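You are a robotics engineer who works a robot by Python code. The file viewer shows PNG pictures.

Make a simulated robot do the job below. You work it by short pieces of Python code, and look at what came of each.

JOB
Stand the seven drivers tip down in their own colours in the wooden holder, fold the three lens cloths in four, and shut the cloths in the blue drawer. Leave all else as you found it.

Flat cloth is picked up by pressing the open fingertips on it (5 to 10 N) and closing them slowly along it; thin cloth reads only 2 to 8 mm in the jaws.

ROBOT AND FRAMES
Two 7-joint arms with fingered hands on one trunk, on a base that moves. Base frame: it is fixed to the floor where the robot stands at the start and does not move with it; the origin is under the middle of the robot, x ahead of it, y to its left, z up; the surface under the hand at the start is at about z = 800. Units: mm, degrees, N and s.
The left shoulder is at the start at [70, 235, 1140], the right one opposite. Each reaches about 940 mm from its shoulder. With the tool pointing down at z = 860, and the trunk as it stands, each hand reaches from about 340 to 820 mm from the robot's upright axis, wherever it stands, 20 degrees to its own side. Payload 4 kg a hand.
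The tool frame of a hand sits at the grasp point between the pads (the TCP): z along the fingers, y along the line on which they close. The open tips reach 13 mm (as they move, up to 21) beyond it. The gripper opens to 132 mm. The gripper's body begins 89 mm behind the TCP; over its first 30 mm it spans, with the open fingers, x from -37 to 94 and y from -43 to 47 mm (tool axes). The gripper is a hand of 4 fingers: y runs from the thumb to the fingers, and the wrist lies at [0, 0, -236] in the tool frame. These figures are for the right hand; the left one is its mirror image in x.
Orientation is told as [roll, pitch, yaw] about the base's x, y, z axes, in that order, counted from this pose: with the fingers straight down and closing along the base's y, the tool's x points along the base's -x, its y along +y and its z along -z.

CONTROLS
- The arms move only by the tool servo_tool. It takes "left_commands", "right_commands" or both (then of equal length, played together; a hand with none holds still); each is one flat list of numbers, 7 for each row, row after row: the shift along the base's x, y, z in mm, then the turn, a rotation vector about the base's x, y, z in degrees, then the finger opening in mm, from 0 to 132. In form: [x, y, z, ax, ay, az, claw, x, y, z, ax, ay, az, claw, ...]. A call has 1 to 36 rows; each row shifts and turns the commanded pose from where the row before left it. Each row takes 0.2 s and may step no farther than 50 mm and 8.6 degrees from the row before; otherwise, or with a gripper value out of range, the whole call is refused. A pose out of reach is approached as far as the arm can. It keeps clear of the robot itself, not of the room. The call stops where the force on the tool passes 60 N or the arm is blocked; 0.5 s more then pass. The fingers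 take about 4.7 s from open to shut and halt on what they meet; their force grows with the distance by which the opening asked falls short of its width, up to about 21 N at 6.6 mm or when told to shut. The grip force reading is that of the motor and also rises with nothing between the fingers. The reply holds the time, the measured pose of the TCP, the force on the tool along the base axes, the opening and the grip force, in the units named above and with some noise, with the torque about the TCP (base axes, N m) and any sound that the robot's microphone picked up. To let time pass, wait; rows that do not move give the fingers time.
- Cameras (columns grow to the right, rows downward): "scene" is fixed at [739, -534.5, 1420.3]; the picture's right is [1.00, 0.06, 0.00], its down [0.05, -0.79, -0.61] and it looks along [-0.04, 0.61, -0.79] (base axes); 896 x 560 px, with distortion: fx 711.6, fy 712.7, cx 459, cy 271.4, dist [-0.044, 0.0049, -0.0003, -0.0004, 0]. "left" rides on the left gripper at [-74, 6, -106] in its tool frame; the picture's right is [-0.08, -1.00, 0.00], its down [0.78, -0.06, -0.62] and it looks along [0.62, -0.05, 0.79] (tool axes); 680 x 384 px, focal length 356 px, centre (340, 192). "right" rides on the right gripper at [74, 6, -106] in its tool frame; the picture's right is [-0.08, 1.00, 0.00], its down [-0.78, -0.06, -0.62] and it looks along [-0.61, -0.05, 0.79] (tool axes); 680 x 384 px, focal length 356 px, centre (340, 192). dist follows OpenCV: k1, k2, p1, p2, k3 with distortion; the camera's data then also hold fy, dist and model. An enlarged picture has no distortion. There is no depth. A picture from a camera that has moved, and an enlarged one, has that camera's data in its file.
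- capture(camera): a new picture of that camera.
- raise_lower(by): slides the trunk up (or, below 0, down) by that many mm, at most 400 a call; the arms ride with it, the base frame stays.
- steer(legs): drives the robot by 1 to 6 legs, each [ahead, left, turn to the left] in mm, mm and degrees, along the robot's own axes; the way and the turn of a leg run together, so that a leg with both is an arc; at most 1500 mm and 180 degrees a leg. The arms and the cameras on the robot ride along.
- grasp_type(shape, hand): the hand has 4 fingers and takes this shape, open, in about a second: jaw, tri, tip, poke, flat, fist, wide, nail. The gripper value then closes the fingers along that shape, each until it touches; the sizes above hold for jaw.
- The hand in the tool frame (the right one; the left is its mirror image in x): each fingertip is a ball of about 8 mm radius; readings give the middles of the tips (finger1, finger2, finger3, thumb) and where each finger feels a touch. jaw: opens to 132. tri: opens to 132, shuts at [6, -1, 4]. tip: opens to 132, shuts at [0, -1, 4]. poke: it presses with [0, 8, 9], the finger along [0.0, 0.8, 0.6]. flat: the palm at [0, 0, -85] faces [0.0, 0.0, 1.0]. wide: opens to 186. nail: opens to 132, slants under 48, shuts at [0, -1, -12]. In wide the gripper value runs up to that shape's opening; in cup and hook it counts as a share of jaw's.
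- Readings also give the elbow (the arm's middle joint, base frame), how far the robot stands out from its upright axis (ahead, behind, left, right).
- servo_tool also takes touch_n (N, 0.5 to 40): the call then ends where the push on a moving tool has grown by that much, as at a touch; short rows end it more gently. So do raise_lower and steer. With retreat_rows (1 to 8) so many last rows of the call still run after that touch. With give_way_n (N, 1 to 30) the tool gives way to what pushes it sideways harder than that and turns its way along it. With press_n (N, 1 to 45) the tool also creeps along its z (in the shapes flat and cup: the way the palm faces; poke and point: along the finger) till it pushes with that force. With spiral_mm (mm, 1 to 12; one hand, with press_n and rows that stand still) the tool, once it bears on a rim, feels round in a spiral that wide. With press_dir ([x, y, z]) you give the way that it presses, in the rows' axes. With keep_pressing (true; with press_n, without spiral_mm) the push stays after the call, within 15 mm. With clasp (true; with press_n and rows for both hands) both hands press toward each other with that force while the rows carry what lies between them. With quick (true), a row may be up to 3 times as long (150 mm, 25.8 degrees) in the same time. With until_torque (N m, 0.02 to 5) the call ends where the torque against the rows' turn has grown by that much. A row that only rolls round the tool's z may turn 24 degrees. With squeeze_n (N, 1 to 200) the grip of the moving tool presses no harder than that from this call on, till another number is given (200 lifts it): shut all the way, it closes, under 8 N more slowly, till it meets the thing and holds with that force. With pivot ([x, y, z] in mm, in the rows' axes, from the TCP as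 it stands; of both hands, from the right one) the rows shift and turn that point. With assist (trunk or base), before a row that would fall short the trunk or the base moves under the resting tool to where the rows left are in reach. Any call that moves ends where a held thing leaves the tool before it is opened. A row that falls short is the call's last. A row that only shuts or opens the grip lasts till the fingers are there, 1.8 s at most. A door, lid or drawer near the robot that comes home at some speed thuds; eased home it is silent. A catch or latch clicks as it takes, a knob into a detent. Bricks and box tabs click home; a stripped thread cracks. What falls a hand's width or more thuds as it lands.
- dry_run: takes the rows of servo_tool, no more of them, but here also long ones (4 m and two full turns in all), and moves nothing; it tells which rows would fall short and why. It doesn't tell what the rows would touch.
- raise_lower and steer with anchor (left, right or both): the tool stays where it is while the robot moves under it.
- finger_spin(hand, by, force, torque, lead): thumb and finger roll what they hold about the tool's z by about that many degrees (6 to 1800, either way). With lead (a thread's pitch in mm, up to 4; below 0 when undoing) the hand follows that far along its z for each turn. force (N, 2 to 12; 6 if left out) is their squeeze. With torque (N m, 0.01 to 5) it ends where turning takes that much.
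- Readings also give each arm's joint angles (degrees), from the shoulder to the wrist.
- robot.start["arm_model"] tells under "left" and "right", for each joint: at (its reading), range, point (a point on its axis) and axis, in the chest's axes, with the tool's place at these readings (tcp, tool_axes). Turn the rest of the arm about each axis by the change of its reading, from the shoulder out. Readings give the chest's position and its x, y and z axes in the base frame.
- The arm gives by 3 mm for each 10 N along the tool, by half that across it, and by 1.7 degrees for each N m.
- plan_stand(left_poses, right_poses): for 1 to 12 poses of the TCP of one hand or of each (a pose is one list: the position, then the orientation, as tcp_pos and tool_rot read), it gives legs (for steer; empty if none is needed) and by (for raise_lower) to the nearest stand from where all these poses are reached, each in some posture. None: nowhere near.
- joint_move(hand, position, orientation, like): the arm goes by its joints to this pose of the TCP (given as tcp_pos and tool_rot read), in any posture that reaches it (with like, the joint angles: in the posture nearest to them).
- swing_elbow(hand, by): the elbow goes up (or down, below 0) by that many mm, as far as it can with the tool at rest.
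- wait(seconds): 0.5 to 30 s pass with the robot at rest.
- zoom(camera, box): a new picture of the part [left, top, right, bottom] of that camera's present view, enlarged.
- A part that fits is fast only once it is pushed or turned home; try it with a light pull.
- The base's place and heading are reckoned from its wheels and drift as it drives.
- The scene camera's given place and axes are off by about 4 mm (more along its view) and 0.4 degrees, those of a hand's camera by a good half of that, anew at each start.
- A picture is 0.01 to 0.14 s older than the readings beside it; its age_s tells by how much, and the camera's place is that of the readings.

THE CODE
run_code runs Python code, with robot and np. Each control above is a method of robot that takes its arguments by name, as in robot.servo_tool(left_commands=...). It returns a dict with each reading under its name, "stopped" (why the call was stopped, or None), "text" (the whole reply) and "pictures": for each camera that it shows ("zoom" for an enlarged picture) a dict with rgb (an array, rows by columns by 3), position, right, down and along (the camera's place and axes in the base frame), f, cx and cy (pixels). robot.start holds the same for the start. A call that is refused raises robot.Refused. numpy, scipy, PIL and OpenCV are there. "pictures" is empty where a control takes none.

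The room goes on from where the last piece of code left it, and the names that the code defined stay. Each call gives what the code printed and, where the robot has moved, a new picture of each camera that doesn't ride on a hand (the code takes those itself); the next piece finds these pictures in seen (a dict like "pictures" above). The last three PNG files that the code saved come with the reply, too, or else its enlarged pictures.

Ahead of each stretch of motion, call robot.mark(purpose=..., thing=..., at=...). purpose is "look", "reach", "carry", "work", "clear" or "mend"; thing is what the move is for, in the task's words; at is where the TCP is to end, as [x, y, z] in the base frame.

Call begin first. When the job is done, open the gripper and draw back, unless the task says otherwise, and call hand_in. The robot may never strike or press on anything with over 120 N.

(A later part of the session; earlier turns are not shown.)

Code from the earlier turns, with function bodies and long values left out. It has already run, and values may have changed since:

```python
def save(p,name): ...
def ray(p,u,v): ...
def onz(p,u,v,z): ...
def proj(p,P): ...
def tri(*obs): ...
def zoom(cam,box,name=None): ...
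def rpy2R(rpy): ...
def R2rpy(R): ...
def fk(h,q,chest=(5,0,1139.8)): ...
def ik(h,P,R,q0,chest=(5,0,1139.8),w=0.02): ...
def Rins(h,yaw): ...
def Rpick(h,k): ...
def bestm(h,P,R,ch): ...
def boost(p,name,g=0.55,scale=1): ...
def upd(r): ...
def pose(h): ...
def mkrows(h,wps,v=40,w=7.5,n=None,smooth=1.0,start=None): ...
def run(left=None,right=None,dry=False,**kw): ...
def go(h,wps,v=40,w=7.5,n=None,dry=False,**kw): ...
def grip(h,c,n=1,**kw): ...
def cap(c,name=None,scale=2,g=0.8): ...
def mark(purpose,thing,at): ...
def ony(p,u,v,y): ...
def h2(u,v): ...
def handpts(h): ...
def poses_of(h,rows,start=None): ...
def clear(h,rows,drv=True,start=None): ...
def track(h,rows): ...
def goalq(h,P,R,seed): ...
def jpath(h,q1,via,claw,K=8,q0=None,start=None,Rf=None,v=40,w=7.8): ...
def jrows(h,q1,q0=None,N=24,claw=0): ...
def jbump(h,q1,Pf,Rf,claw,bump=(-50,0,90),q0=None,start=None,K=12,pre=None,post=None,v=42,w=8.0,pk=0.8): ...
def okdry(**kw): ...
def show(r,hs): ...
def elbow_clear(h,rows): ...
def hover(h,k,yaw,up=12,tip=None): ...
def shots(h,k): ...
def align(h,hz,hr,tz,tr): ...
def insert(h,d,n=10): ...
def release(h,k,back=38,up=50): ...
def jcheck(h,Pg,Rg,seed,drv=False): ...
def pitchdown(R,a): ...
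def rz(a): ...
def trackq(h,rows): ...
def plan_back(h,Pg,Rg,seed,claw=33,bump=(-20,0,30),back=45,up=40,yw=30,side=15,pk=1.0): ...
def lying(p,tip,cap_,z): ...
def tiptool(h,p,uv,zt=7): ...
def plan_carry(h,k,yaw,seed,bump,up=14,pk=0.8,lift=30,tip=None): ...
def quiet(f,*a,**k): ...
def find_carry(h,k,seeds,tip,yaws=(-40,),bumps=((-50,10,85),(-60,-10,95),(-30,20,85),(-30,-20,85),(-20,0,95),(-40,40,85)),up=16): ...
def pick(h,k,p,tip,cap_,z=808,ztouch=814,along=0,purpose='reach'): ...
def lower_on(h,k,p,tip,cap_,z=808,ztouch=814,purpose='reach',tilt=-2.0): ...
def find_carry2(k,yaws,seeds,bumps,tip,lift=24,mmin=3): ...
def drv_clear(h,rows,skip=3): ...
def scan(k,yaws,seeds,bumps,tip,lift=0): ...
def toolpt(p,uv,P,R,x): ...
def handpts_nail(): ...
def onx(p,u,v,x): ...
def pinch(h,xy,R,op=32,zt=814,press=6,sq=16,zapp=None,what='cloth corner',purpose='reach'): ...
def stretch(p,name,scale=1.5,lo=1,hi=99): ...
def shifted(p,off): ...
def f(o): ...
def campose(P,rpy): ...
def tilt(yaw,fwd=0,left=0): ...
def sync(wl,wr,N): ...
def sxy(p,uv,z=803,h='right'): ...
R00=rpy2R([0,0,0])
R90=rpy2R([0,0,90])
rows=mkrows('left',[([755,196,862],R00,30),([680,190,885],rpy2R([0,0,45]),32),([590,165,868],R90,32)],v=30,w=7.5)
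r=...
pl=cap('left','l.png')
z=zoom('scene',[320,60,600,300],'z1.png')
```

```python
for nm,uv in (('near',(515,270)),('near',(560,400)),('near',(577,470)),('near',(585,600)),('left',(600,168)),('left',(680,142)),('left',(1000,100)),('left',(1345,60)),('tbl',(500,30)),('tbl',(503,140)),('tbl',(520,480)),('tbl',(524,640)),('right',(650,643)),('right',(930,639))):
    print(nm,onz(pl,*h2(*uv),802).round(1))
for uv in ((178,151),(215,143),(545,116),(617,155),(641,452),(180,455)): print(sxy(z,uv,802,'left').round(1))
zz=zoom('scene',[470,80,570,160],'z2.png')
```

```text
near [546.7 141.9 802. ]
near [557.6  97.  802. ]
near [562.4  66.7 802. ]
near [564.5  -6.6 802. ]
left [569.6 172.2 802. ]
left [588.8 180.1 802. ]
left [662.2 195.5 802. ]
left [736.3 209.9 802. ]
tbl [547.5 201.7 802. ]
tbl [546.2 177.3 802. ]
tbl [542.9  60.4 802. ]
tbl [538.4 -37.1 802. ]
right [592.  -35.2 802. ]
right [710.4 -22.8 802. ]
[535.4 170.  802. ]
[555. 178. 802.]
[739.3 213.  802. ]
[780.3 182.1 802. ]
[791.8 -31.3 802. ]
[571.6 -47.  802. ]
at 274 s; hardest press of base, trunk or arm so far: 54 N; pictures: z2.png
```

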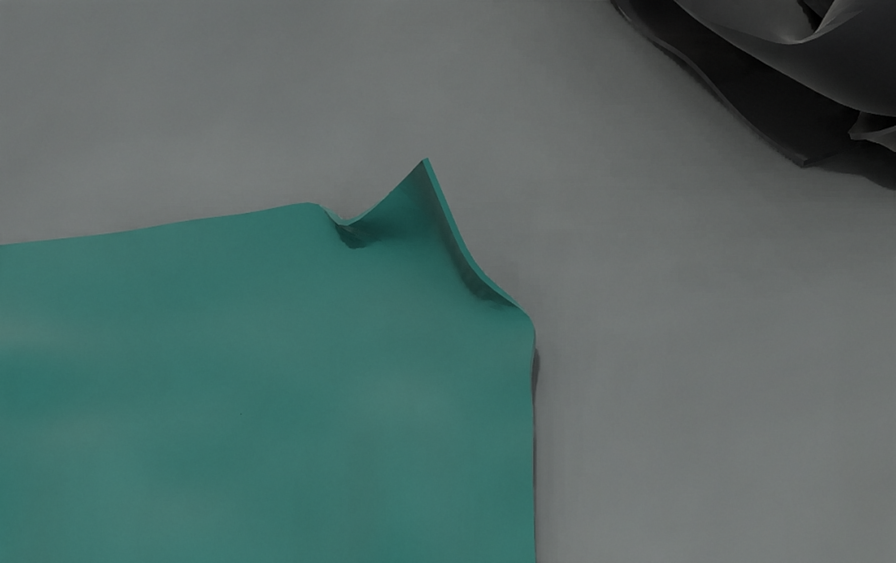

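```python
R105=rpy2R([0,0,103])
mark('reach','teal cloth corner',[578,158,814])
r=go('left',[([553,153,819],R105,32)],v=20)
d=np.array([np.cos(np.radians(10)),np.sin(np.radians(10)),0])
rows=[[0,0,0,0,0,0,32]]*3+[list(d*5)+[0,0,0,32]]*4+[list(d*1)+[0,0,0,c] for c in (28,24,20,16,12,8,4)]+[[0,0,0,0,0,0,0]]*2
r=run(left=rows,press_n=5,squeeze_n=16); print(r['left_fingertips'])
pl=cap('left','l.png')
z=zoom('scene',[320,60,600,300],'z1.png')
```

```text
t 275.1 stopped: None
  left [552.4, 152.9, 819.4] [-0.1, 0.1, 103.0] F [0.2, 0.3, 0.4] op 30.4 g 0.0 q [109, 31, -116, 113, -69, 8, 3] el [443, 400, 1230]
t 283.2 stopped: None
  left [570.3, 155.9, 814.5] [1.3, -0.2, 101.9] F [-20.8, -3.1, 4.1] op 17.4 g 16.3 q [108, 30, -117, 107, -69, 11, -3] el [449, 392, 1224]
   ['left_mean force: [-20.82, -2.93, 3.93]', 'left_touch: [-, [5.1, 29.5, 16.1], [27.4, 36.0, 17.0], -]', 'right_mean force: [-0.08, 0.01, 0.14]']
[[-22.1, 6.8, 2.3], [-0.7, 27.6, 6.5], [23.1, 33.7, 7.8], [0.8, -2.5, -2.4]]
at 284 s; hardest press of base, trunk or arm so far: 54 N; pictures: scene, l.png, z1.png
```

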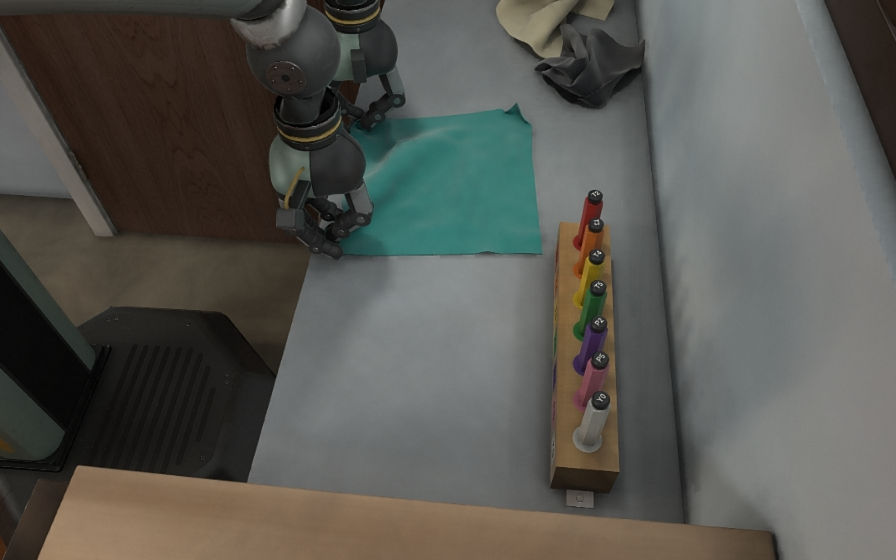

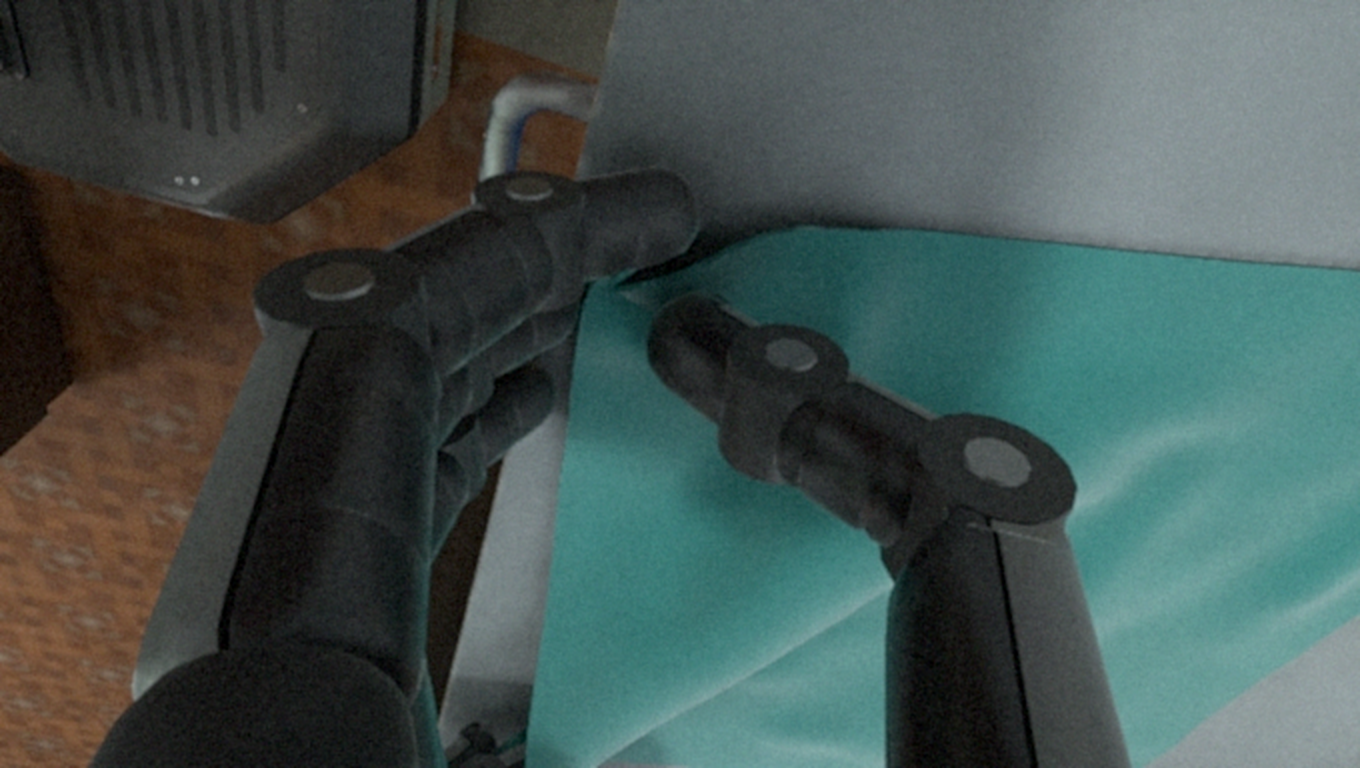

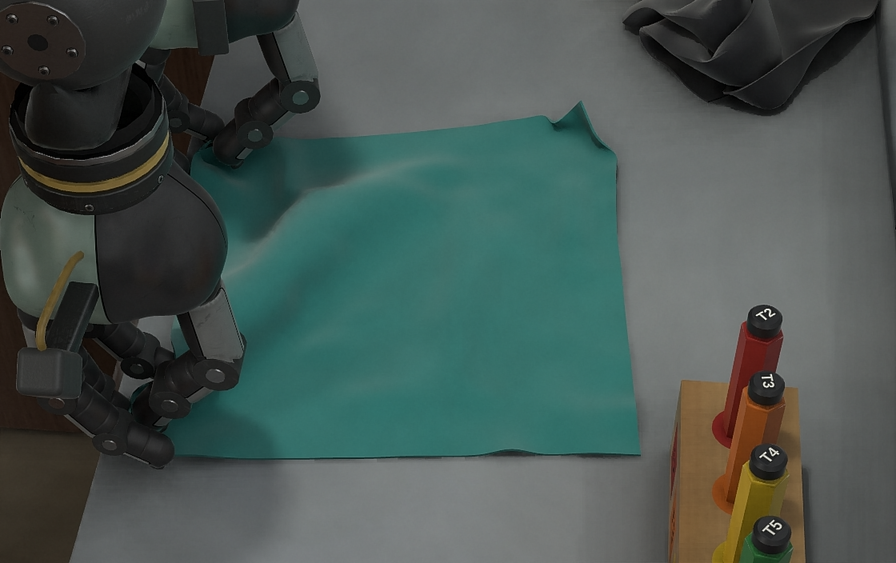

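```python
mark('mend','teal cloth corner',[563,155,819])
r=run(left=[[-4,0,0,0,0,0,0],[-4,-1,1,0,0,0,0],[-2,0,2,0,0,0,0],[0,0,2,0,0,0,0],[0,0,0,0,0,0,0],[0,0,0,0,0,0,0],[0,0,0,0,0,0,0]]); print(r['left_fingertips'])
pl=cap('left','l.png')
z=zoom('scene',[320,60,600,300],'z1.png')
```

```text
t 286.4 stopped: None
  left [569.7, 157.0, 819.0] [0.0, 0.1, 103.1] F [-0.4, 0.1, 0.4] op 5.7 g 6.9 q [108, 31, -116, 109, -69, 9, 0] el [445, 398, 1227]
   ['left_mean force: [-0.08, 0.13, 0.19]', 'right_mean force: [-0.18, -0.08, 0.24]']
[[-22.6, 7.0, 3.4], [0.0, 8.5, 3.8], [23.2, 9.6, 4.3], [-0.1, -5.9, 0.8]]
at 287 s; hardest press of base, trunk or arm so far: 54 N; pictures: scene, l.png, z1.png
```

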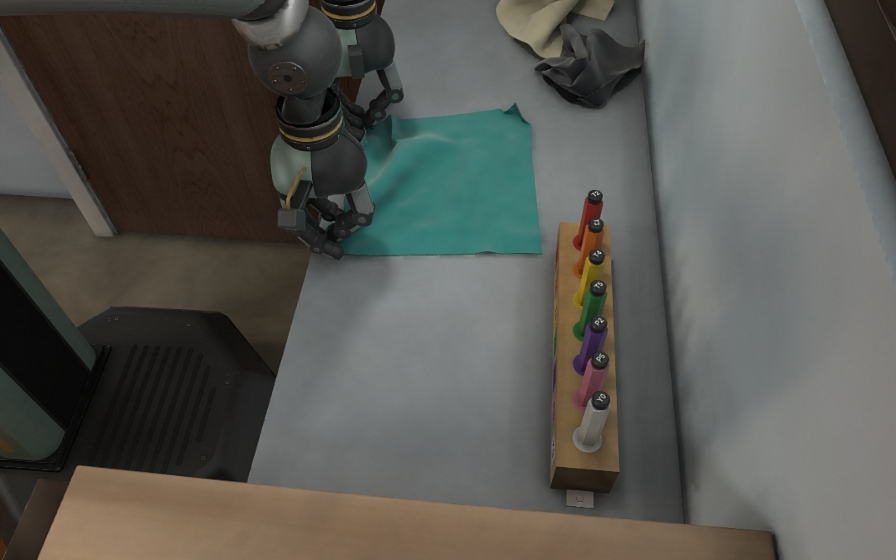

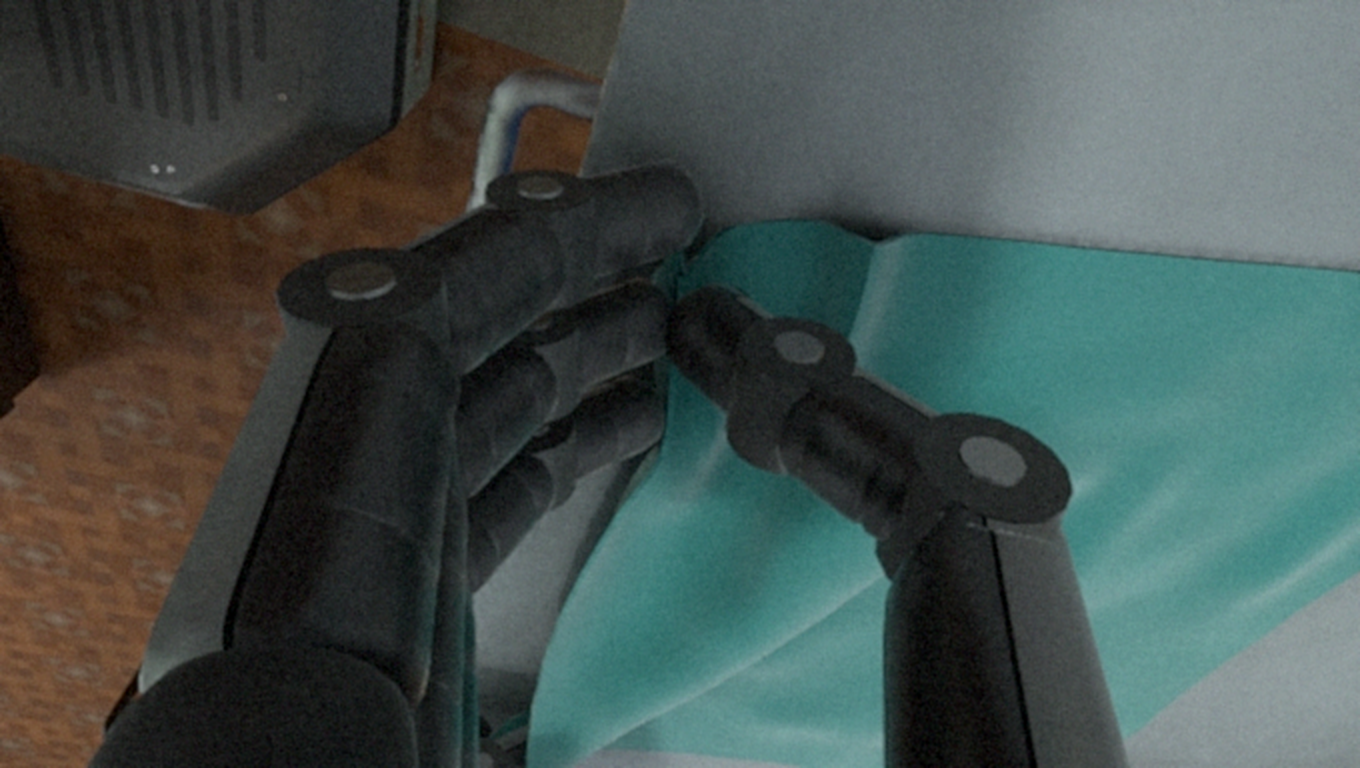

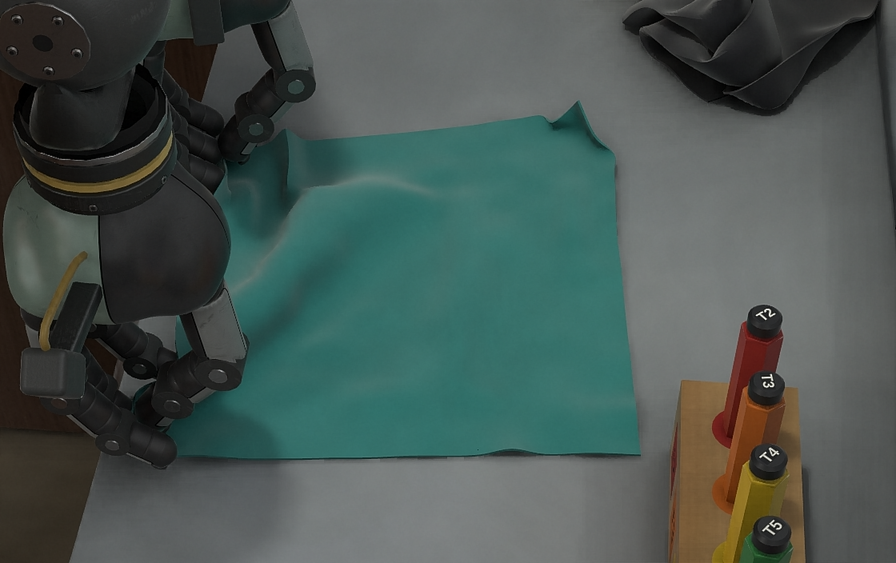

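```python
zz=zoom('left',[280,90,420,230]); boost(zz,'z2.png',0.6,1)
zz=zoom('scene',[350,100,410,160]); boost(zz,'z3.png',0.6,1)
pr=cap('right','r.png')
```

```text
at 287 s; hardest press of base, trunk or arm so far: 54 N; pictures: z2.png, z3.png, r.png
```

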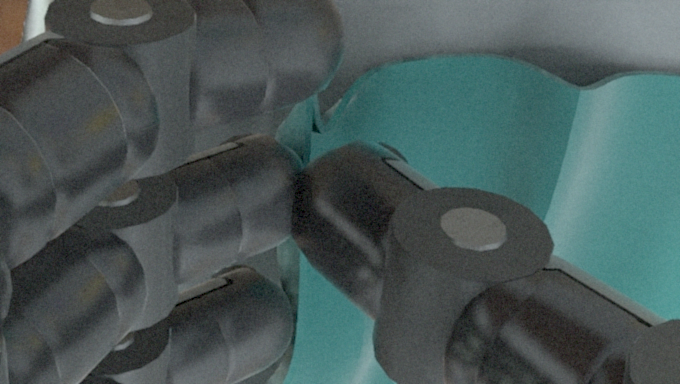

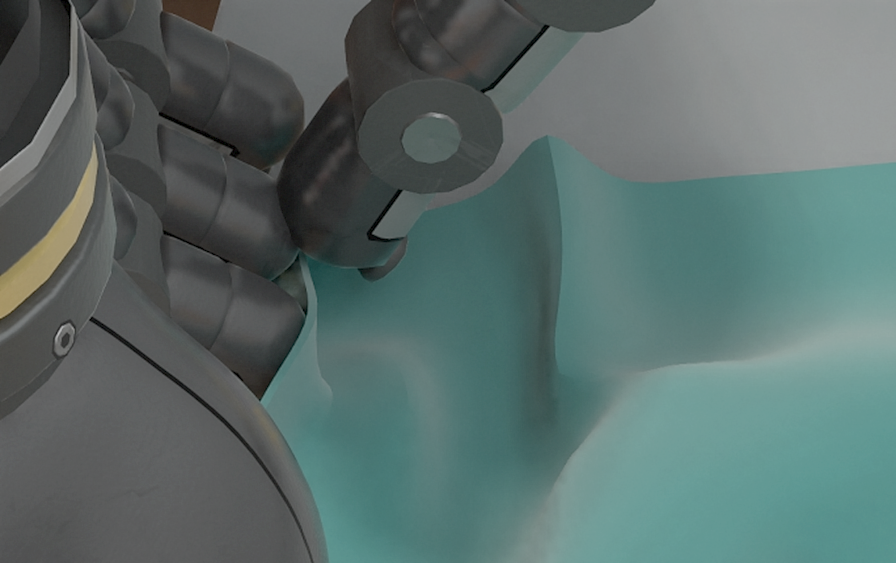

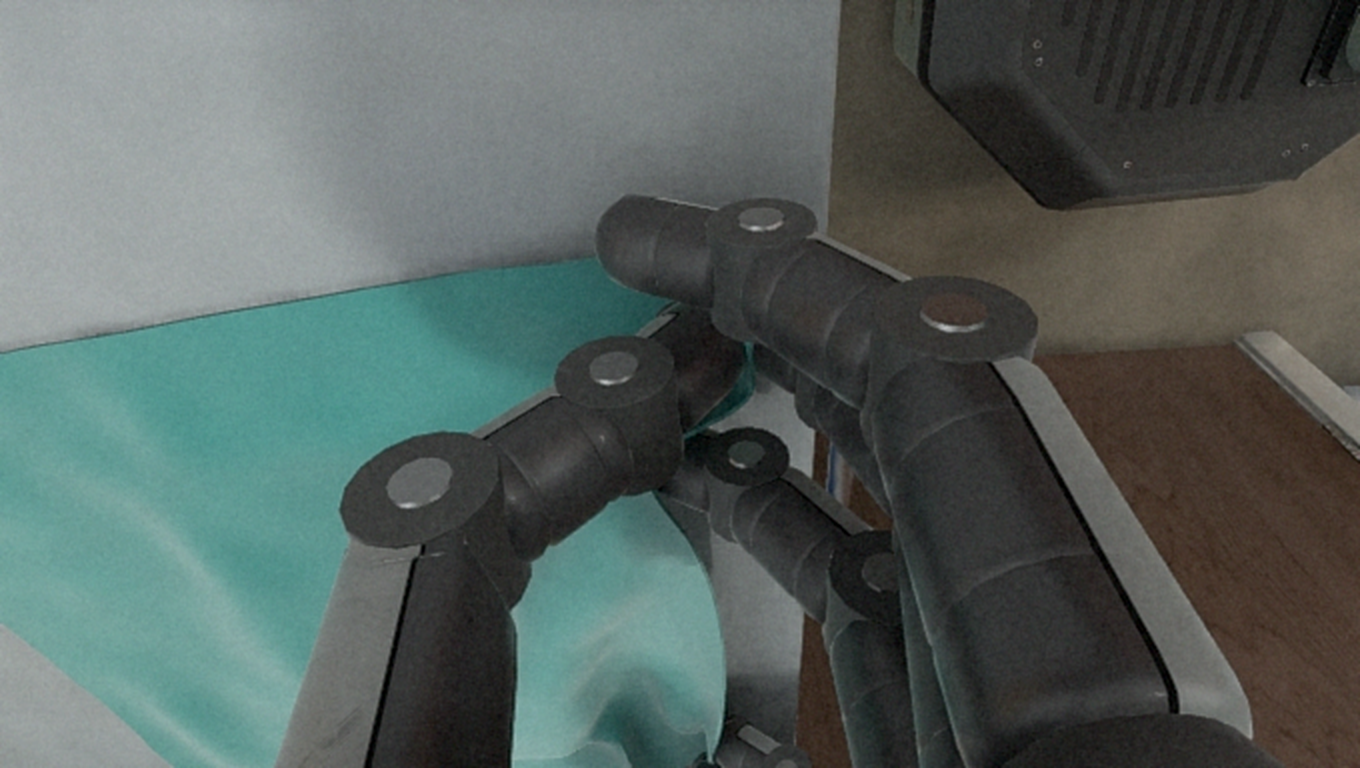

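```python
mark('mend','teal cloth corner',[577,158,814])
R95=rpy2R([0,0,95])
r=go('left',[([577,158,821],R95,32)],n=5)
pl=cap('left','l.png')
zz=zoom('scene',[340,90,420,170]); boost(zz,'z3.png',0.6,1)
```

```text
t 288.1 stopped: None
  left [576.4, 157.7, 820.9] [-0.1, -0.2, 95.1] F [0.2, -0.1, 0.3] op 30.4 g 0.1 q [109, 30, -117, 108, -69, 10, -9] el [446, 393, 1230]
at 288 s; hardest press of base, trunk or arm so far: 54 N; pictures: scene, l.png, z3.png
```

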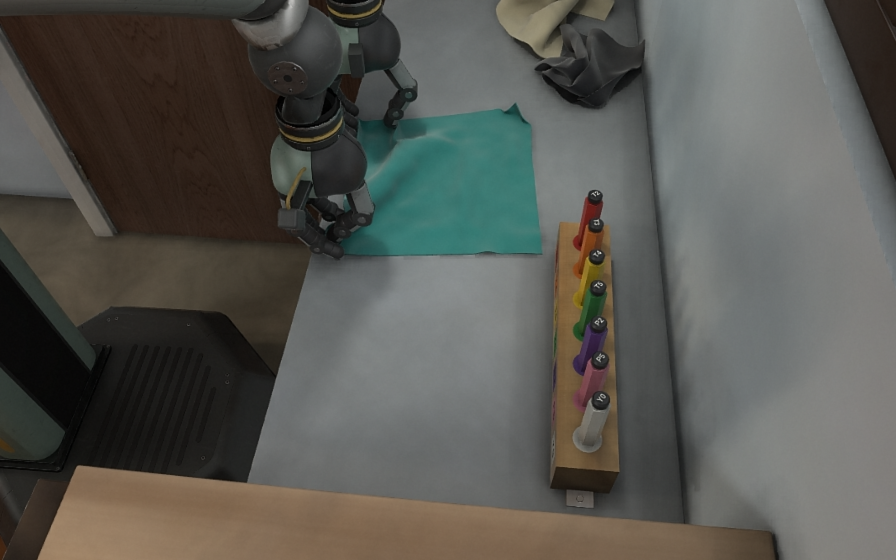

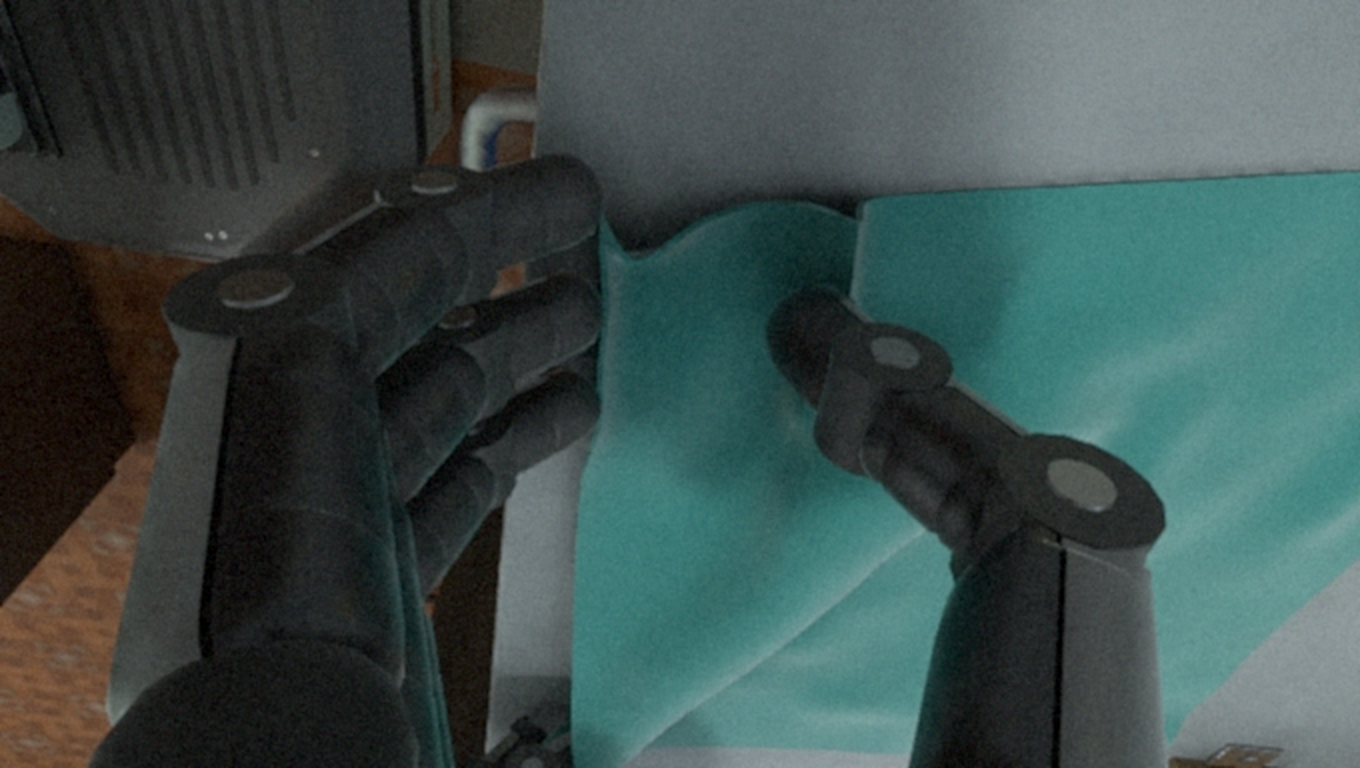

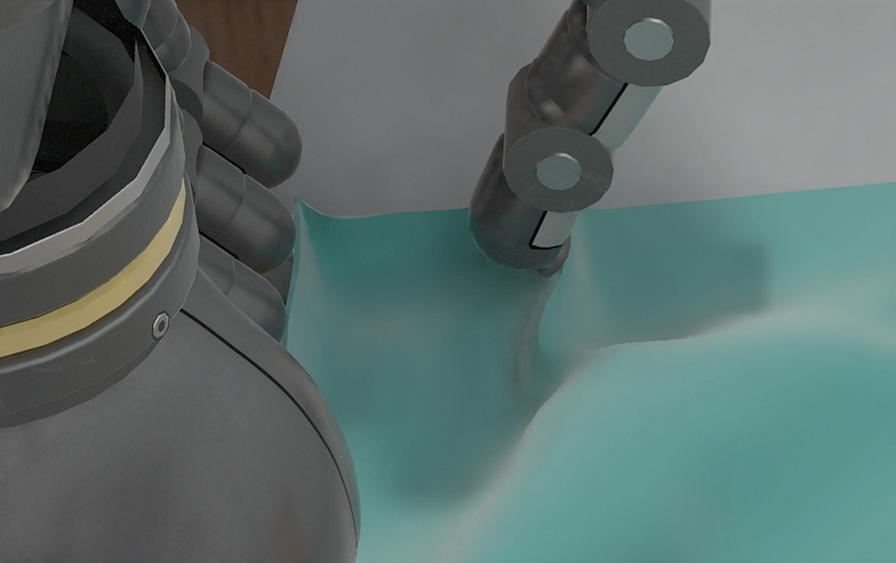

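```python
rows=[[-1,-3,-3,0,0,0,32]]+[[0,0,0,0,0,0,32]]*2+[[0,0,0,0,0,0,c] for c in (28,24,20,16,12,8,4)]+[[0,0,0,0,0,0,0]]*2
r=run(left=rows,press_n=5,squeeze_n=16); print(r['left_fingertips'])
pl=cap('left','l.png')
zz=zoom('scene',[340,90,420,170]); boost(zz,'z3.png',0.6,1)
```

```text
t 292.8 stopped: None
  left [576.0, 154.9, 812.7] [-0.1, -0.2, 95.1] F [0.6, 0.2, 6.0] op 5.5 g 16.4 q [108, 30, -117, 108, -69, 9, -9] el [449, 391, 1225]
   ['left_mean force: [-0.12, 0.32, 4.3]', 'left_touch: [-, [-0.2, 9.4, 14.0], -, -]', 'right_mean force: [-0.17, -0.1, 0.19]']
[[-23.3, 4.0, 2.6], [-0.5, 12.0, 4.8], [22.9, 4.5, 2.0], [0.1, -5.0, 0.2]]
at 293 s; hardest press of base, trunk or arm so far: 54 N; pictures: scene, l.png, z3.png
```

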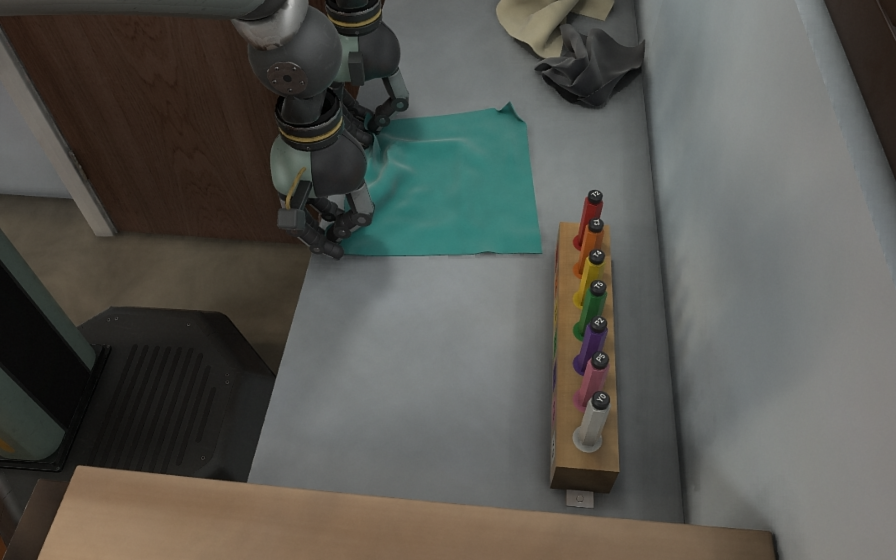

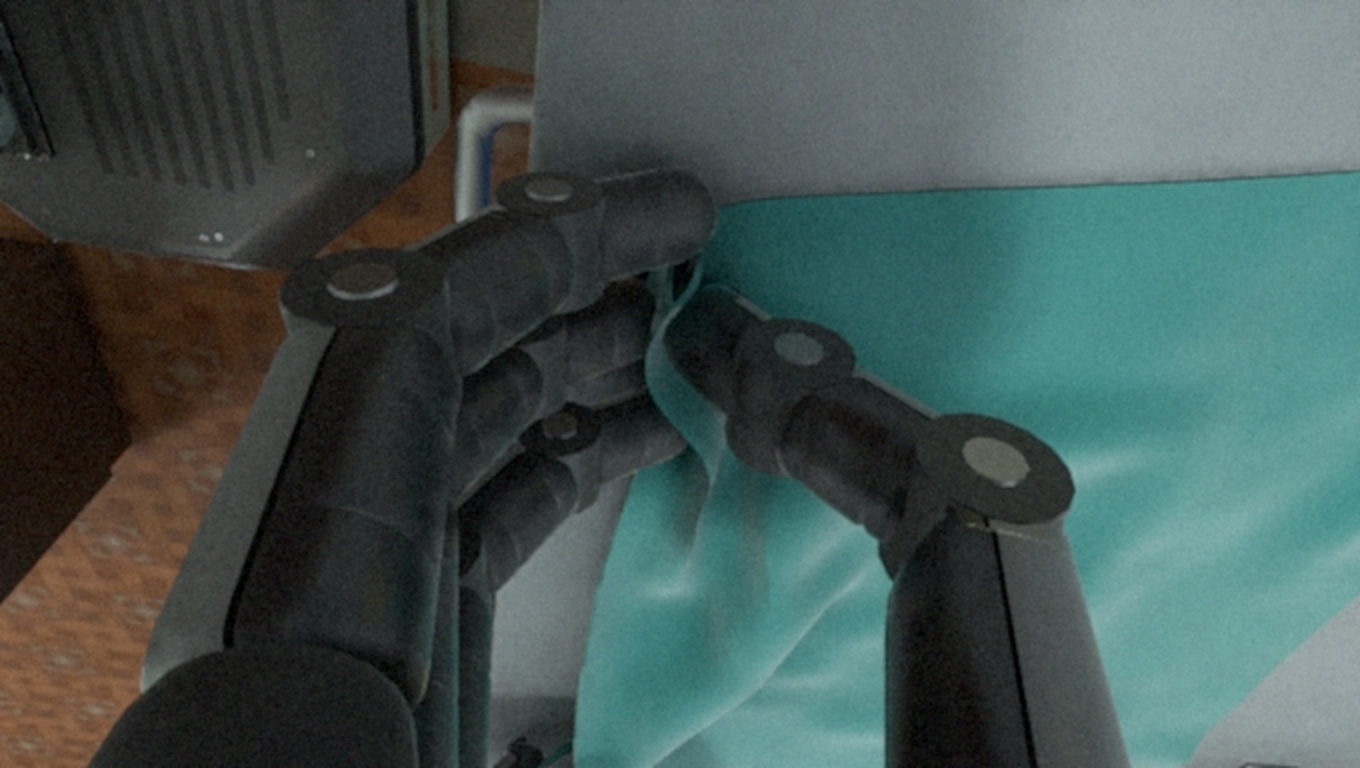

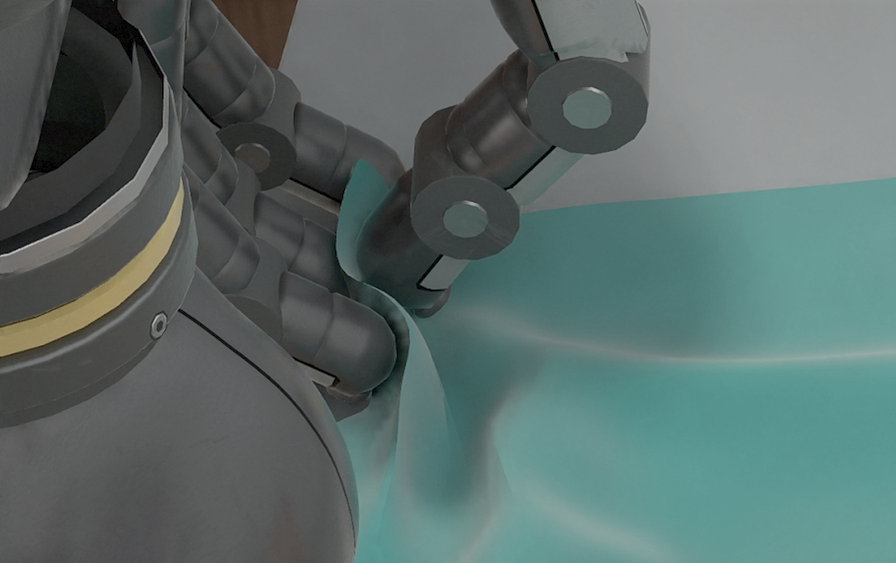

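```python
mark('work','teal cloth',[515,165,872])
R93=rpy2R([0,0,93])
rw=sync([([568,158,835],R95,0),([542,163,858],R95,0),([515,167,872],R95,0)],
        [([563,-33,838],R93,0),([547,-32,858],R93,0),([527,-32,872],R95,0)],9)
if okdry(**rw):
    print(elbow_clear('right',rw['right']))
    r=run(**rw)
z=zoom('scene',[300,60,600,300],'z1.png')
pl=cap('left','l.png');pr=cap('right','r.png')
```

```text
left max step 15.8 0.1
right max step 11.6 1.9
every row is in reach
left fingertips at the last pose, as now bent (base frame): [[509.0, 189.0, 868.0], [503.0, 166.0, 865.0], [513.0, 144.0, 868.0], [520.0, 167.0, 870.0]]
right fingertips at the last pose, as now bent (base frame): [[535.0, -55.0, 871.0], [515.0, -33.0, 862.0], [535.0, -9.0, 871.0], [527.0, -32.0, 871.0]]
elbow: cabinet 248 left wall 577 q end [ 124.   12. -123.  112.  -55.   22.    2.] [ 440. -274. 1320.]
247.84089709116785
t 295.1 stopped: None
  left [514.0, 166.6, 870.2] [0.3, -0.1, 95.1] F [0.3, -0.8, 0.2] op 0.5 g 15.7 q [118, 35, -116, 123, -70, 14, 0] el [415, 421, 1270]
  right [527.5, -31.8, 871.7] [0.1, 0.1, 94.6] F [-0.4, 0.8, -0.1] op 0.0 g 18.1 q [125, 12, -123, 113, -54, 22, 4] el [439, -274, 1323]
at 295 s; hardest press of base, trunk or arm so far: 54 N; pictures: scene, z1.png, l.png, r.png
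```

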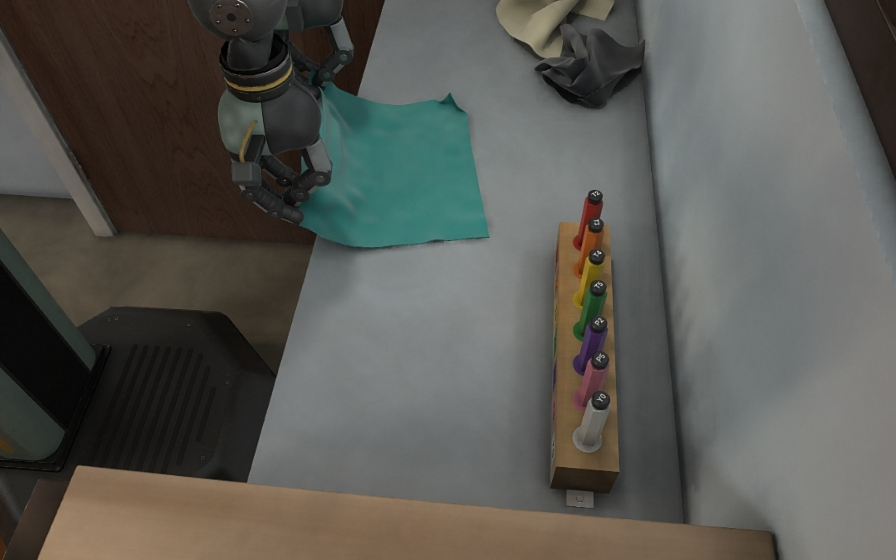

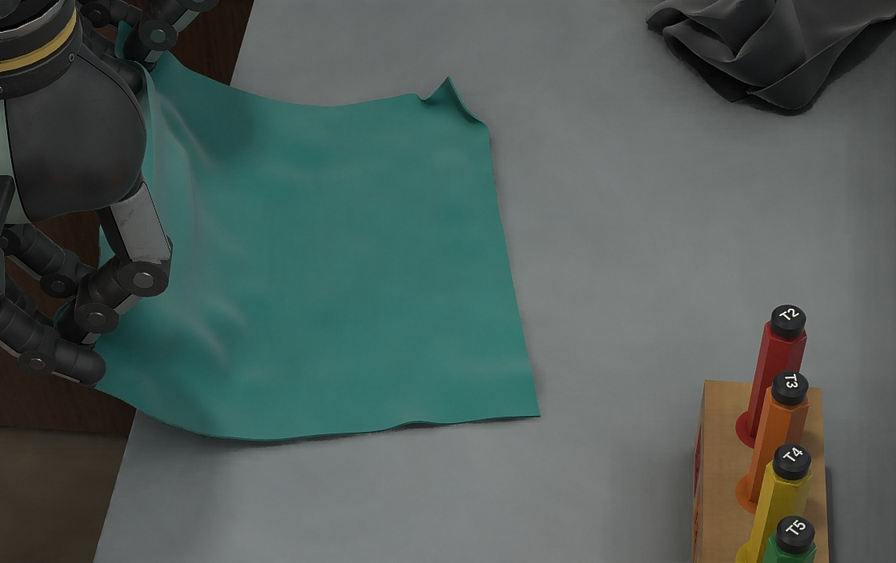

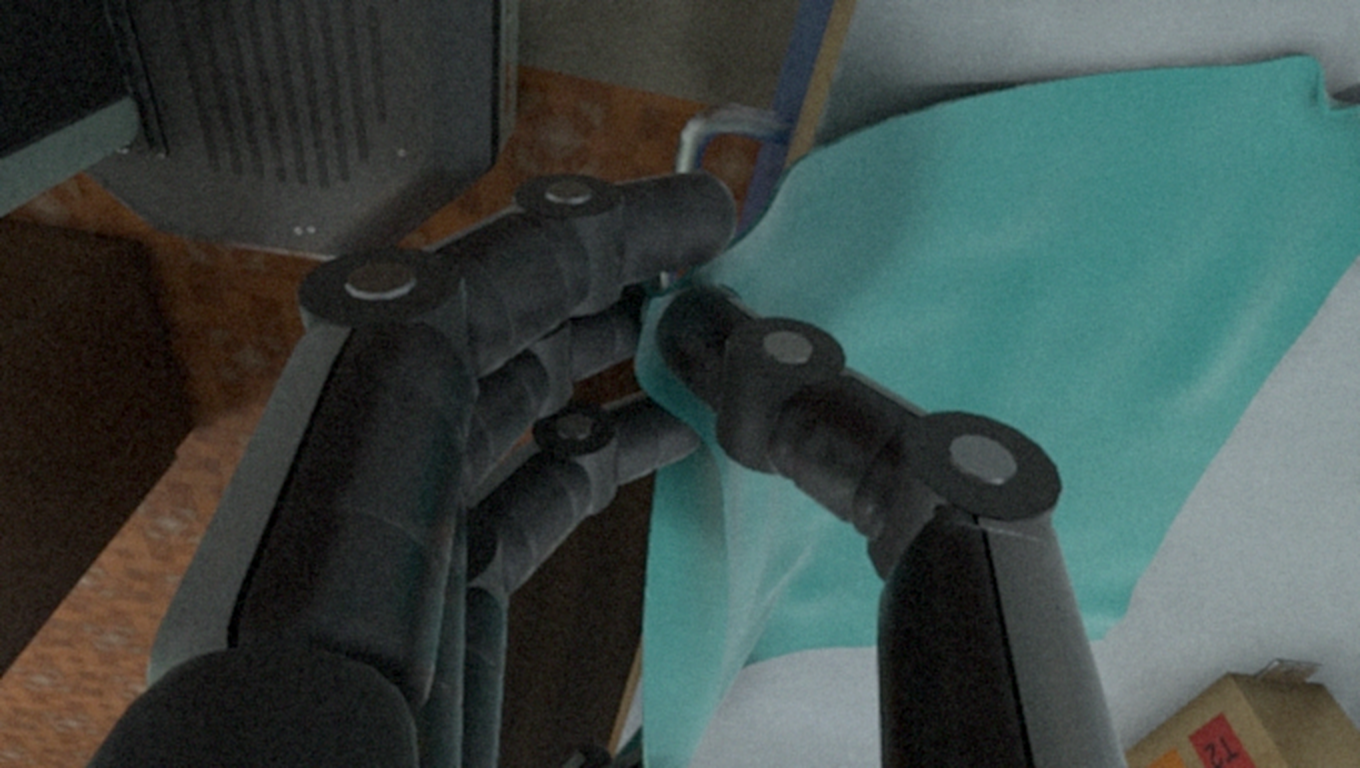

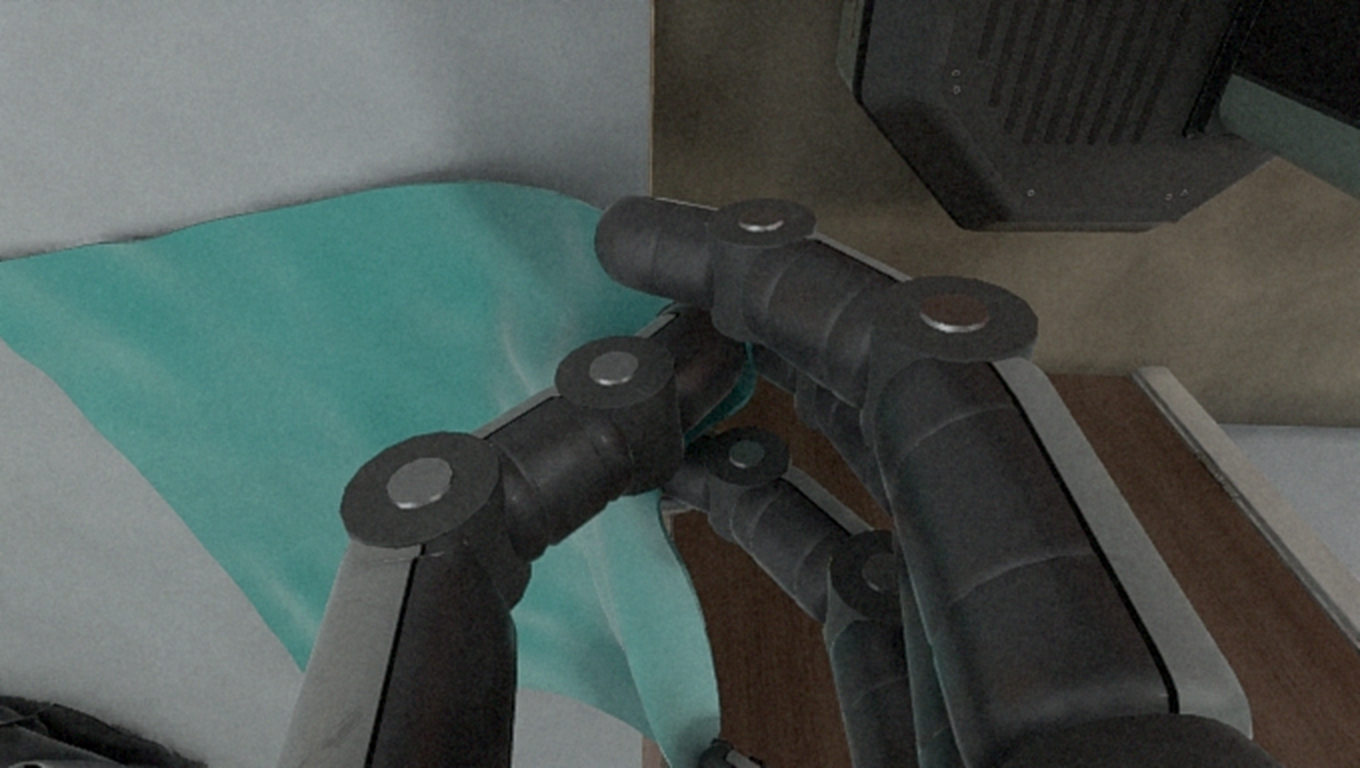

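```python
D=sxy(z,(540,416),802,'right'); Dl=sxy(z,(540,416),802,'left')
f1=sxy(z,(493,180),802,'left'); l1=sxy(z,(415,94),803,'left'); l2=sxy(z,(340,106),802,'left'); r1=sxy(z,(340,434),802,'right')
print(D,Dl,f1,l1,l2,r1)
u=(f1-Dl)/np.linalg.norm(f1-Dl); print('far dir',u,np.degrees(np.arctan2(-u[0],u[1])),'right edge',np.degrees(np.arctan2(*(D-r1)[1::-1])),'width',(l1-Dl)@u,(l2-Dl)@u)
print('D from left cam',onz(pl,*h2(1112,637),802))
```

```text
[731.47 -11.2  802.  ] [731.41 -12.41 802.  ] [699.3  156.32 802.  ] [650.52 225.65 803.  ] [608.36 213.53 802.  ] [635.73 -28.65 802.  ]
far dir [-0.19  0.98  0.  ] 10.77411895283478 right edge 10.327815769816786 width 248.97887729760336 244.9522458789033
D from left cam [727.97   2.58 802.  ]
at 295 s; hardest press of base, trunk or arm so far: 54 N; pictures: none, as the robot has not moved
```

```python
D=np.array([731,-11,0.]);u=np.array([-0.187,0.982,0]);n=np.array([0.982,0.187,0])
PT=lambda a,b,zz: D+a*u+b*n+np.array([0,0,zz])
R100=rpy2R([0,0,100])
wr=[(PT(18,b,zz),rpy2R([0,0,y]),0) for b,zz,y in ((-165,895,96),(-120,902,98),(-70,881,99),(-35,856,100),(-13,836,100))]
wl=[(PT(a,b,zz),rpy2R([0,0,y]),0) for a,b,zz,y in ((215,-152,882,96),(215,-120,885,98),(215,-83,869,99),(214.5,-55,851,100),(214,-36,836,100))]
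for a,b in zip(wl,wr): print(a[0].round(),b[0].round(),np.linalg.norm(a[0]-b[0]).round(1))
mark('work','teal cloth',list(wr[-1][0]))
rw=sync(wl,wr,16)
if okdry(**rw):
    print(elbow_clear('right',rw['right']))
    r=run(**rw)
z=zoom('scene',[320,60,600,300],'z1.png')
pl=cap('left','l.png');pr=cap('right','r.png')
```

```text
[542. 172. 882.] [566. -24. 895.] 197.8
[573. 178. 885.] [610. -16. 902.] 197.7
[609. 185. 869.] [659.  -6. 881.] 197.7
[637. 189. 851.] [693.   0. 856.] 197.5
[656. 192. 836.] [715.   4. 836.] 197.3
left max step 15.1 0.7
right max step 20.2 0.7
every row is in reach
left fingertips at the last pose, as now bent (base frame): [[651.0, 215.0, 834.0], [644.0, 191.0, 829.0], [659.0, 170.0, 833.0], [660.0, 193.0, 834.0]]
right fingertips at the last pose, as now bent (base frame): [[725.0, -18.0, 835.0], [702.0, 2.0, 826.0], [720.0, 28.0, 835.0], [714.0, 4.0, 835.0]]
elbow: cabinet 266 left wall 526 q end [ 111.   -9. -140.   61.  -50.   43.  -24.] [ 470. -154. 1242.]
265.8364944483112
t 299.3 stopped: None
  left [656.4, 193.1, 835.5] [-0.1, -0.1, 99.9] F [0.4, -1.2, 0.1] op 0.3 g 16.1 q [111, 27, -122, 90, -68, 18, -19] el [450, 379, 1240]
  right [714.8, 3.9, 835.8] [-0.5, -0.1, 100.4] F [-0.8, 1.3, 0.2] op 0.0 g 18.0 q [108, -5, -130, 60, -61, 35, -32] el [477, -171, 1230]
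at 299 s; hardest press of base, trunk or arm so far: 54 N; pictures: scene, z1.png, l.png, r.png
```

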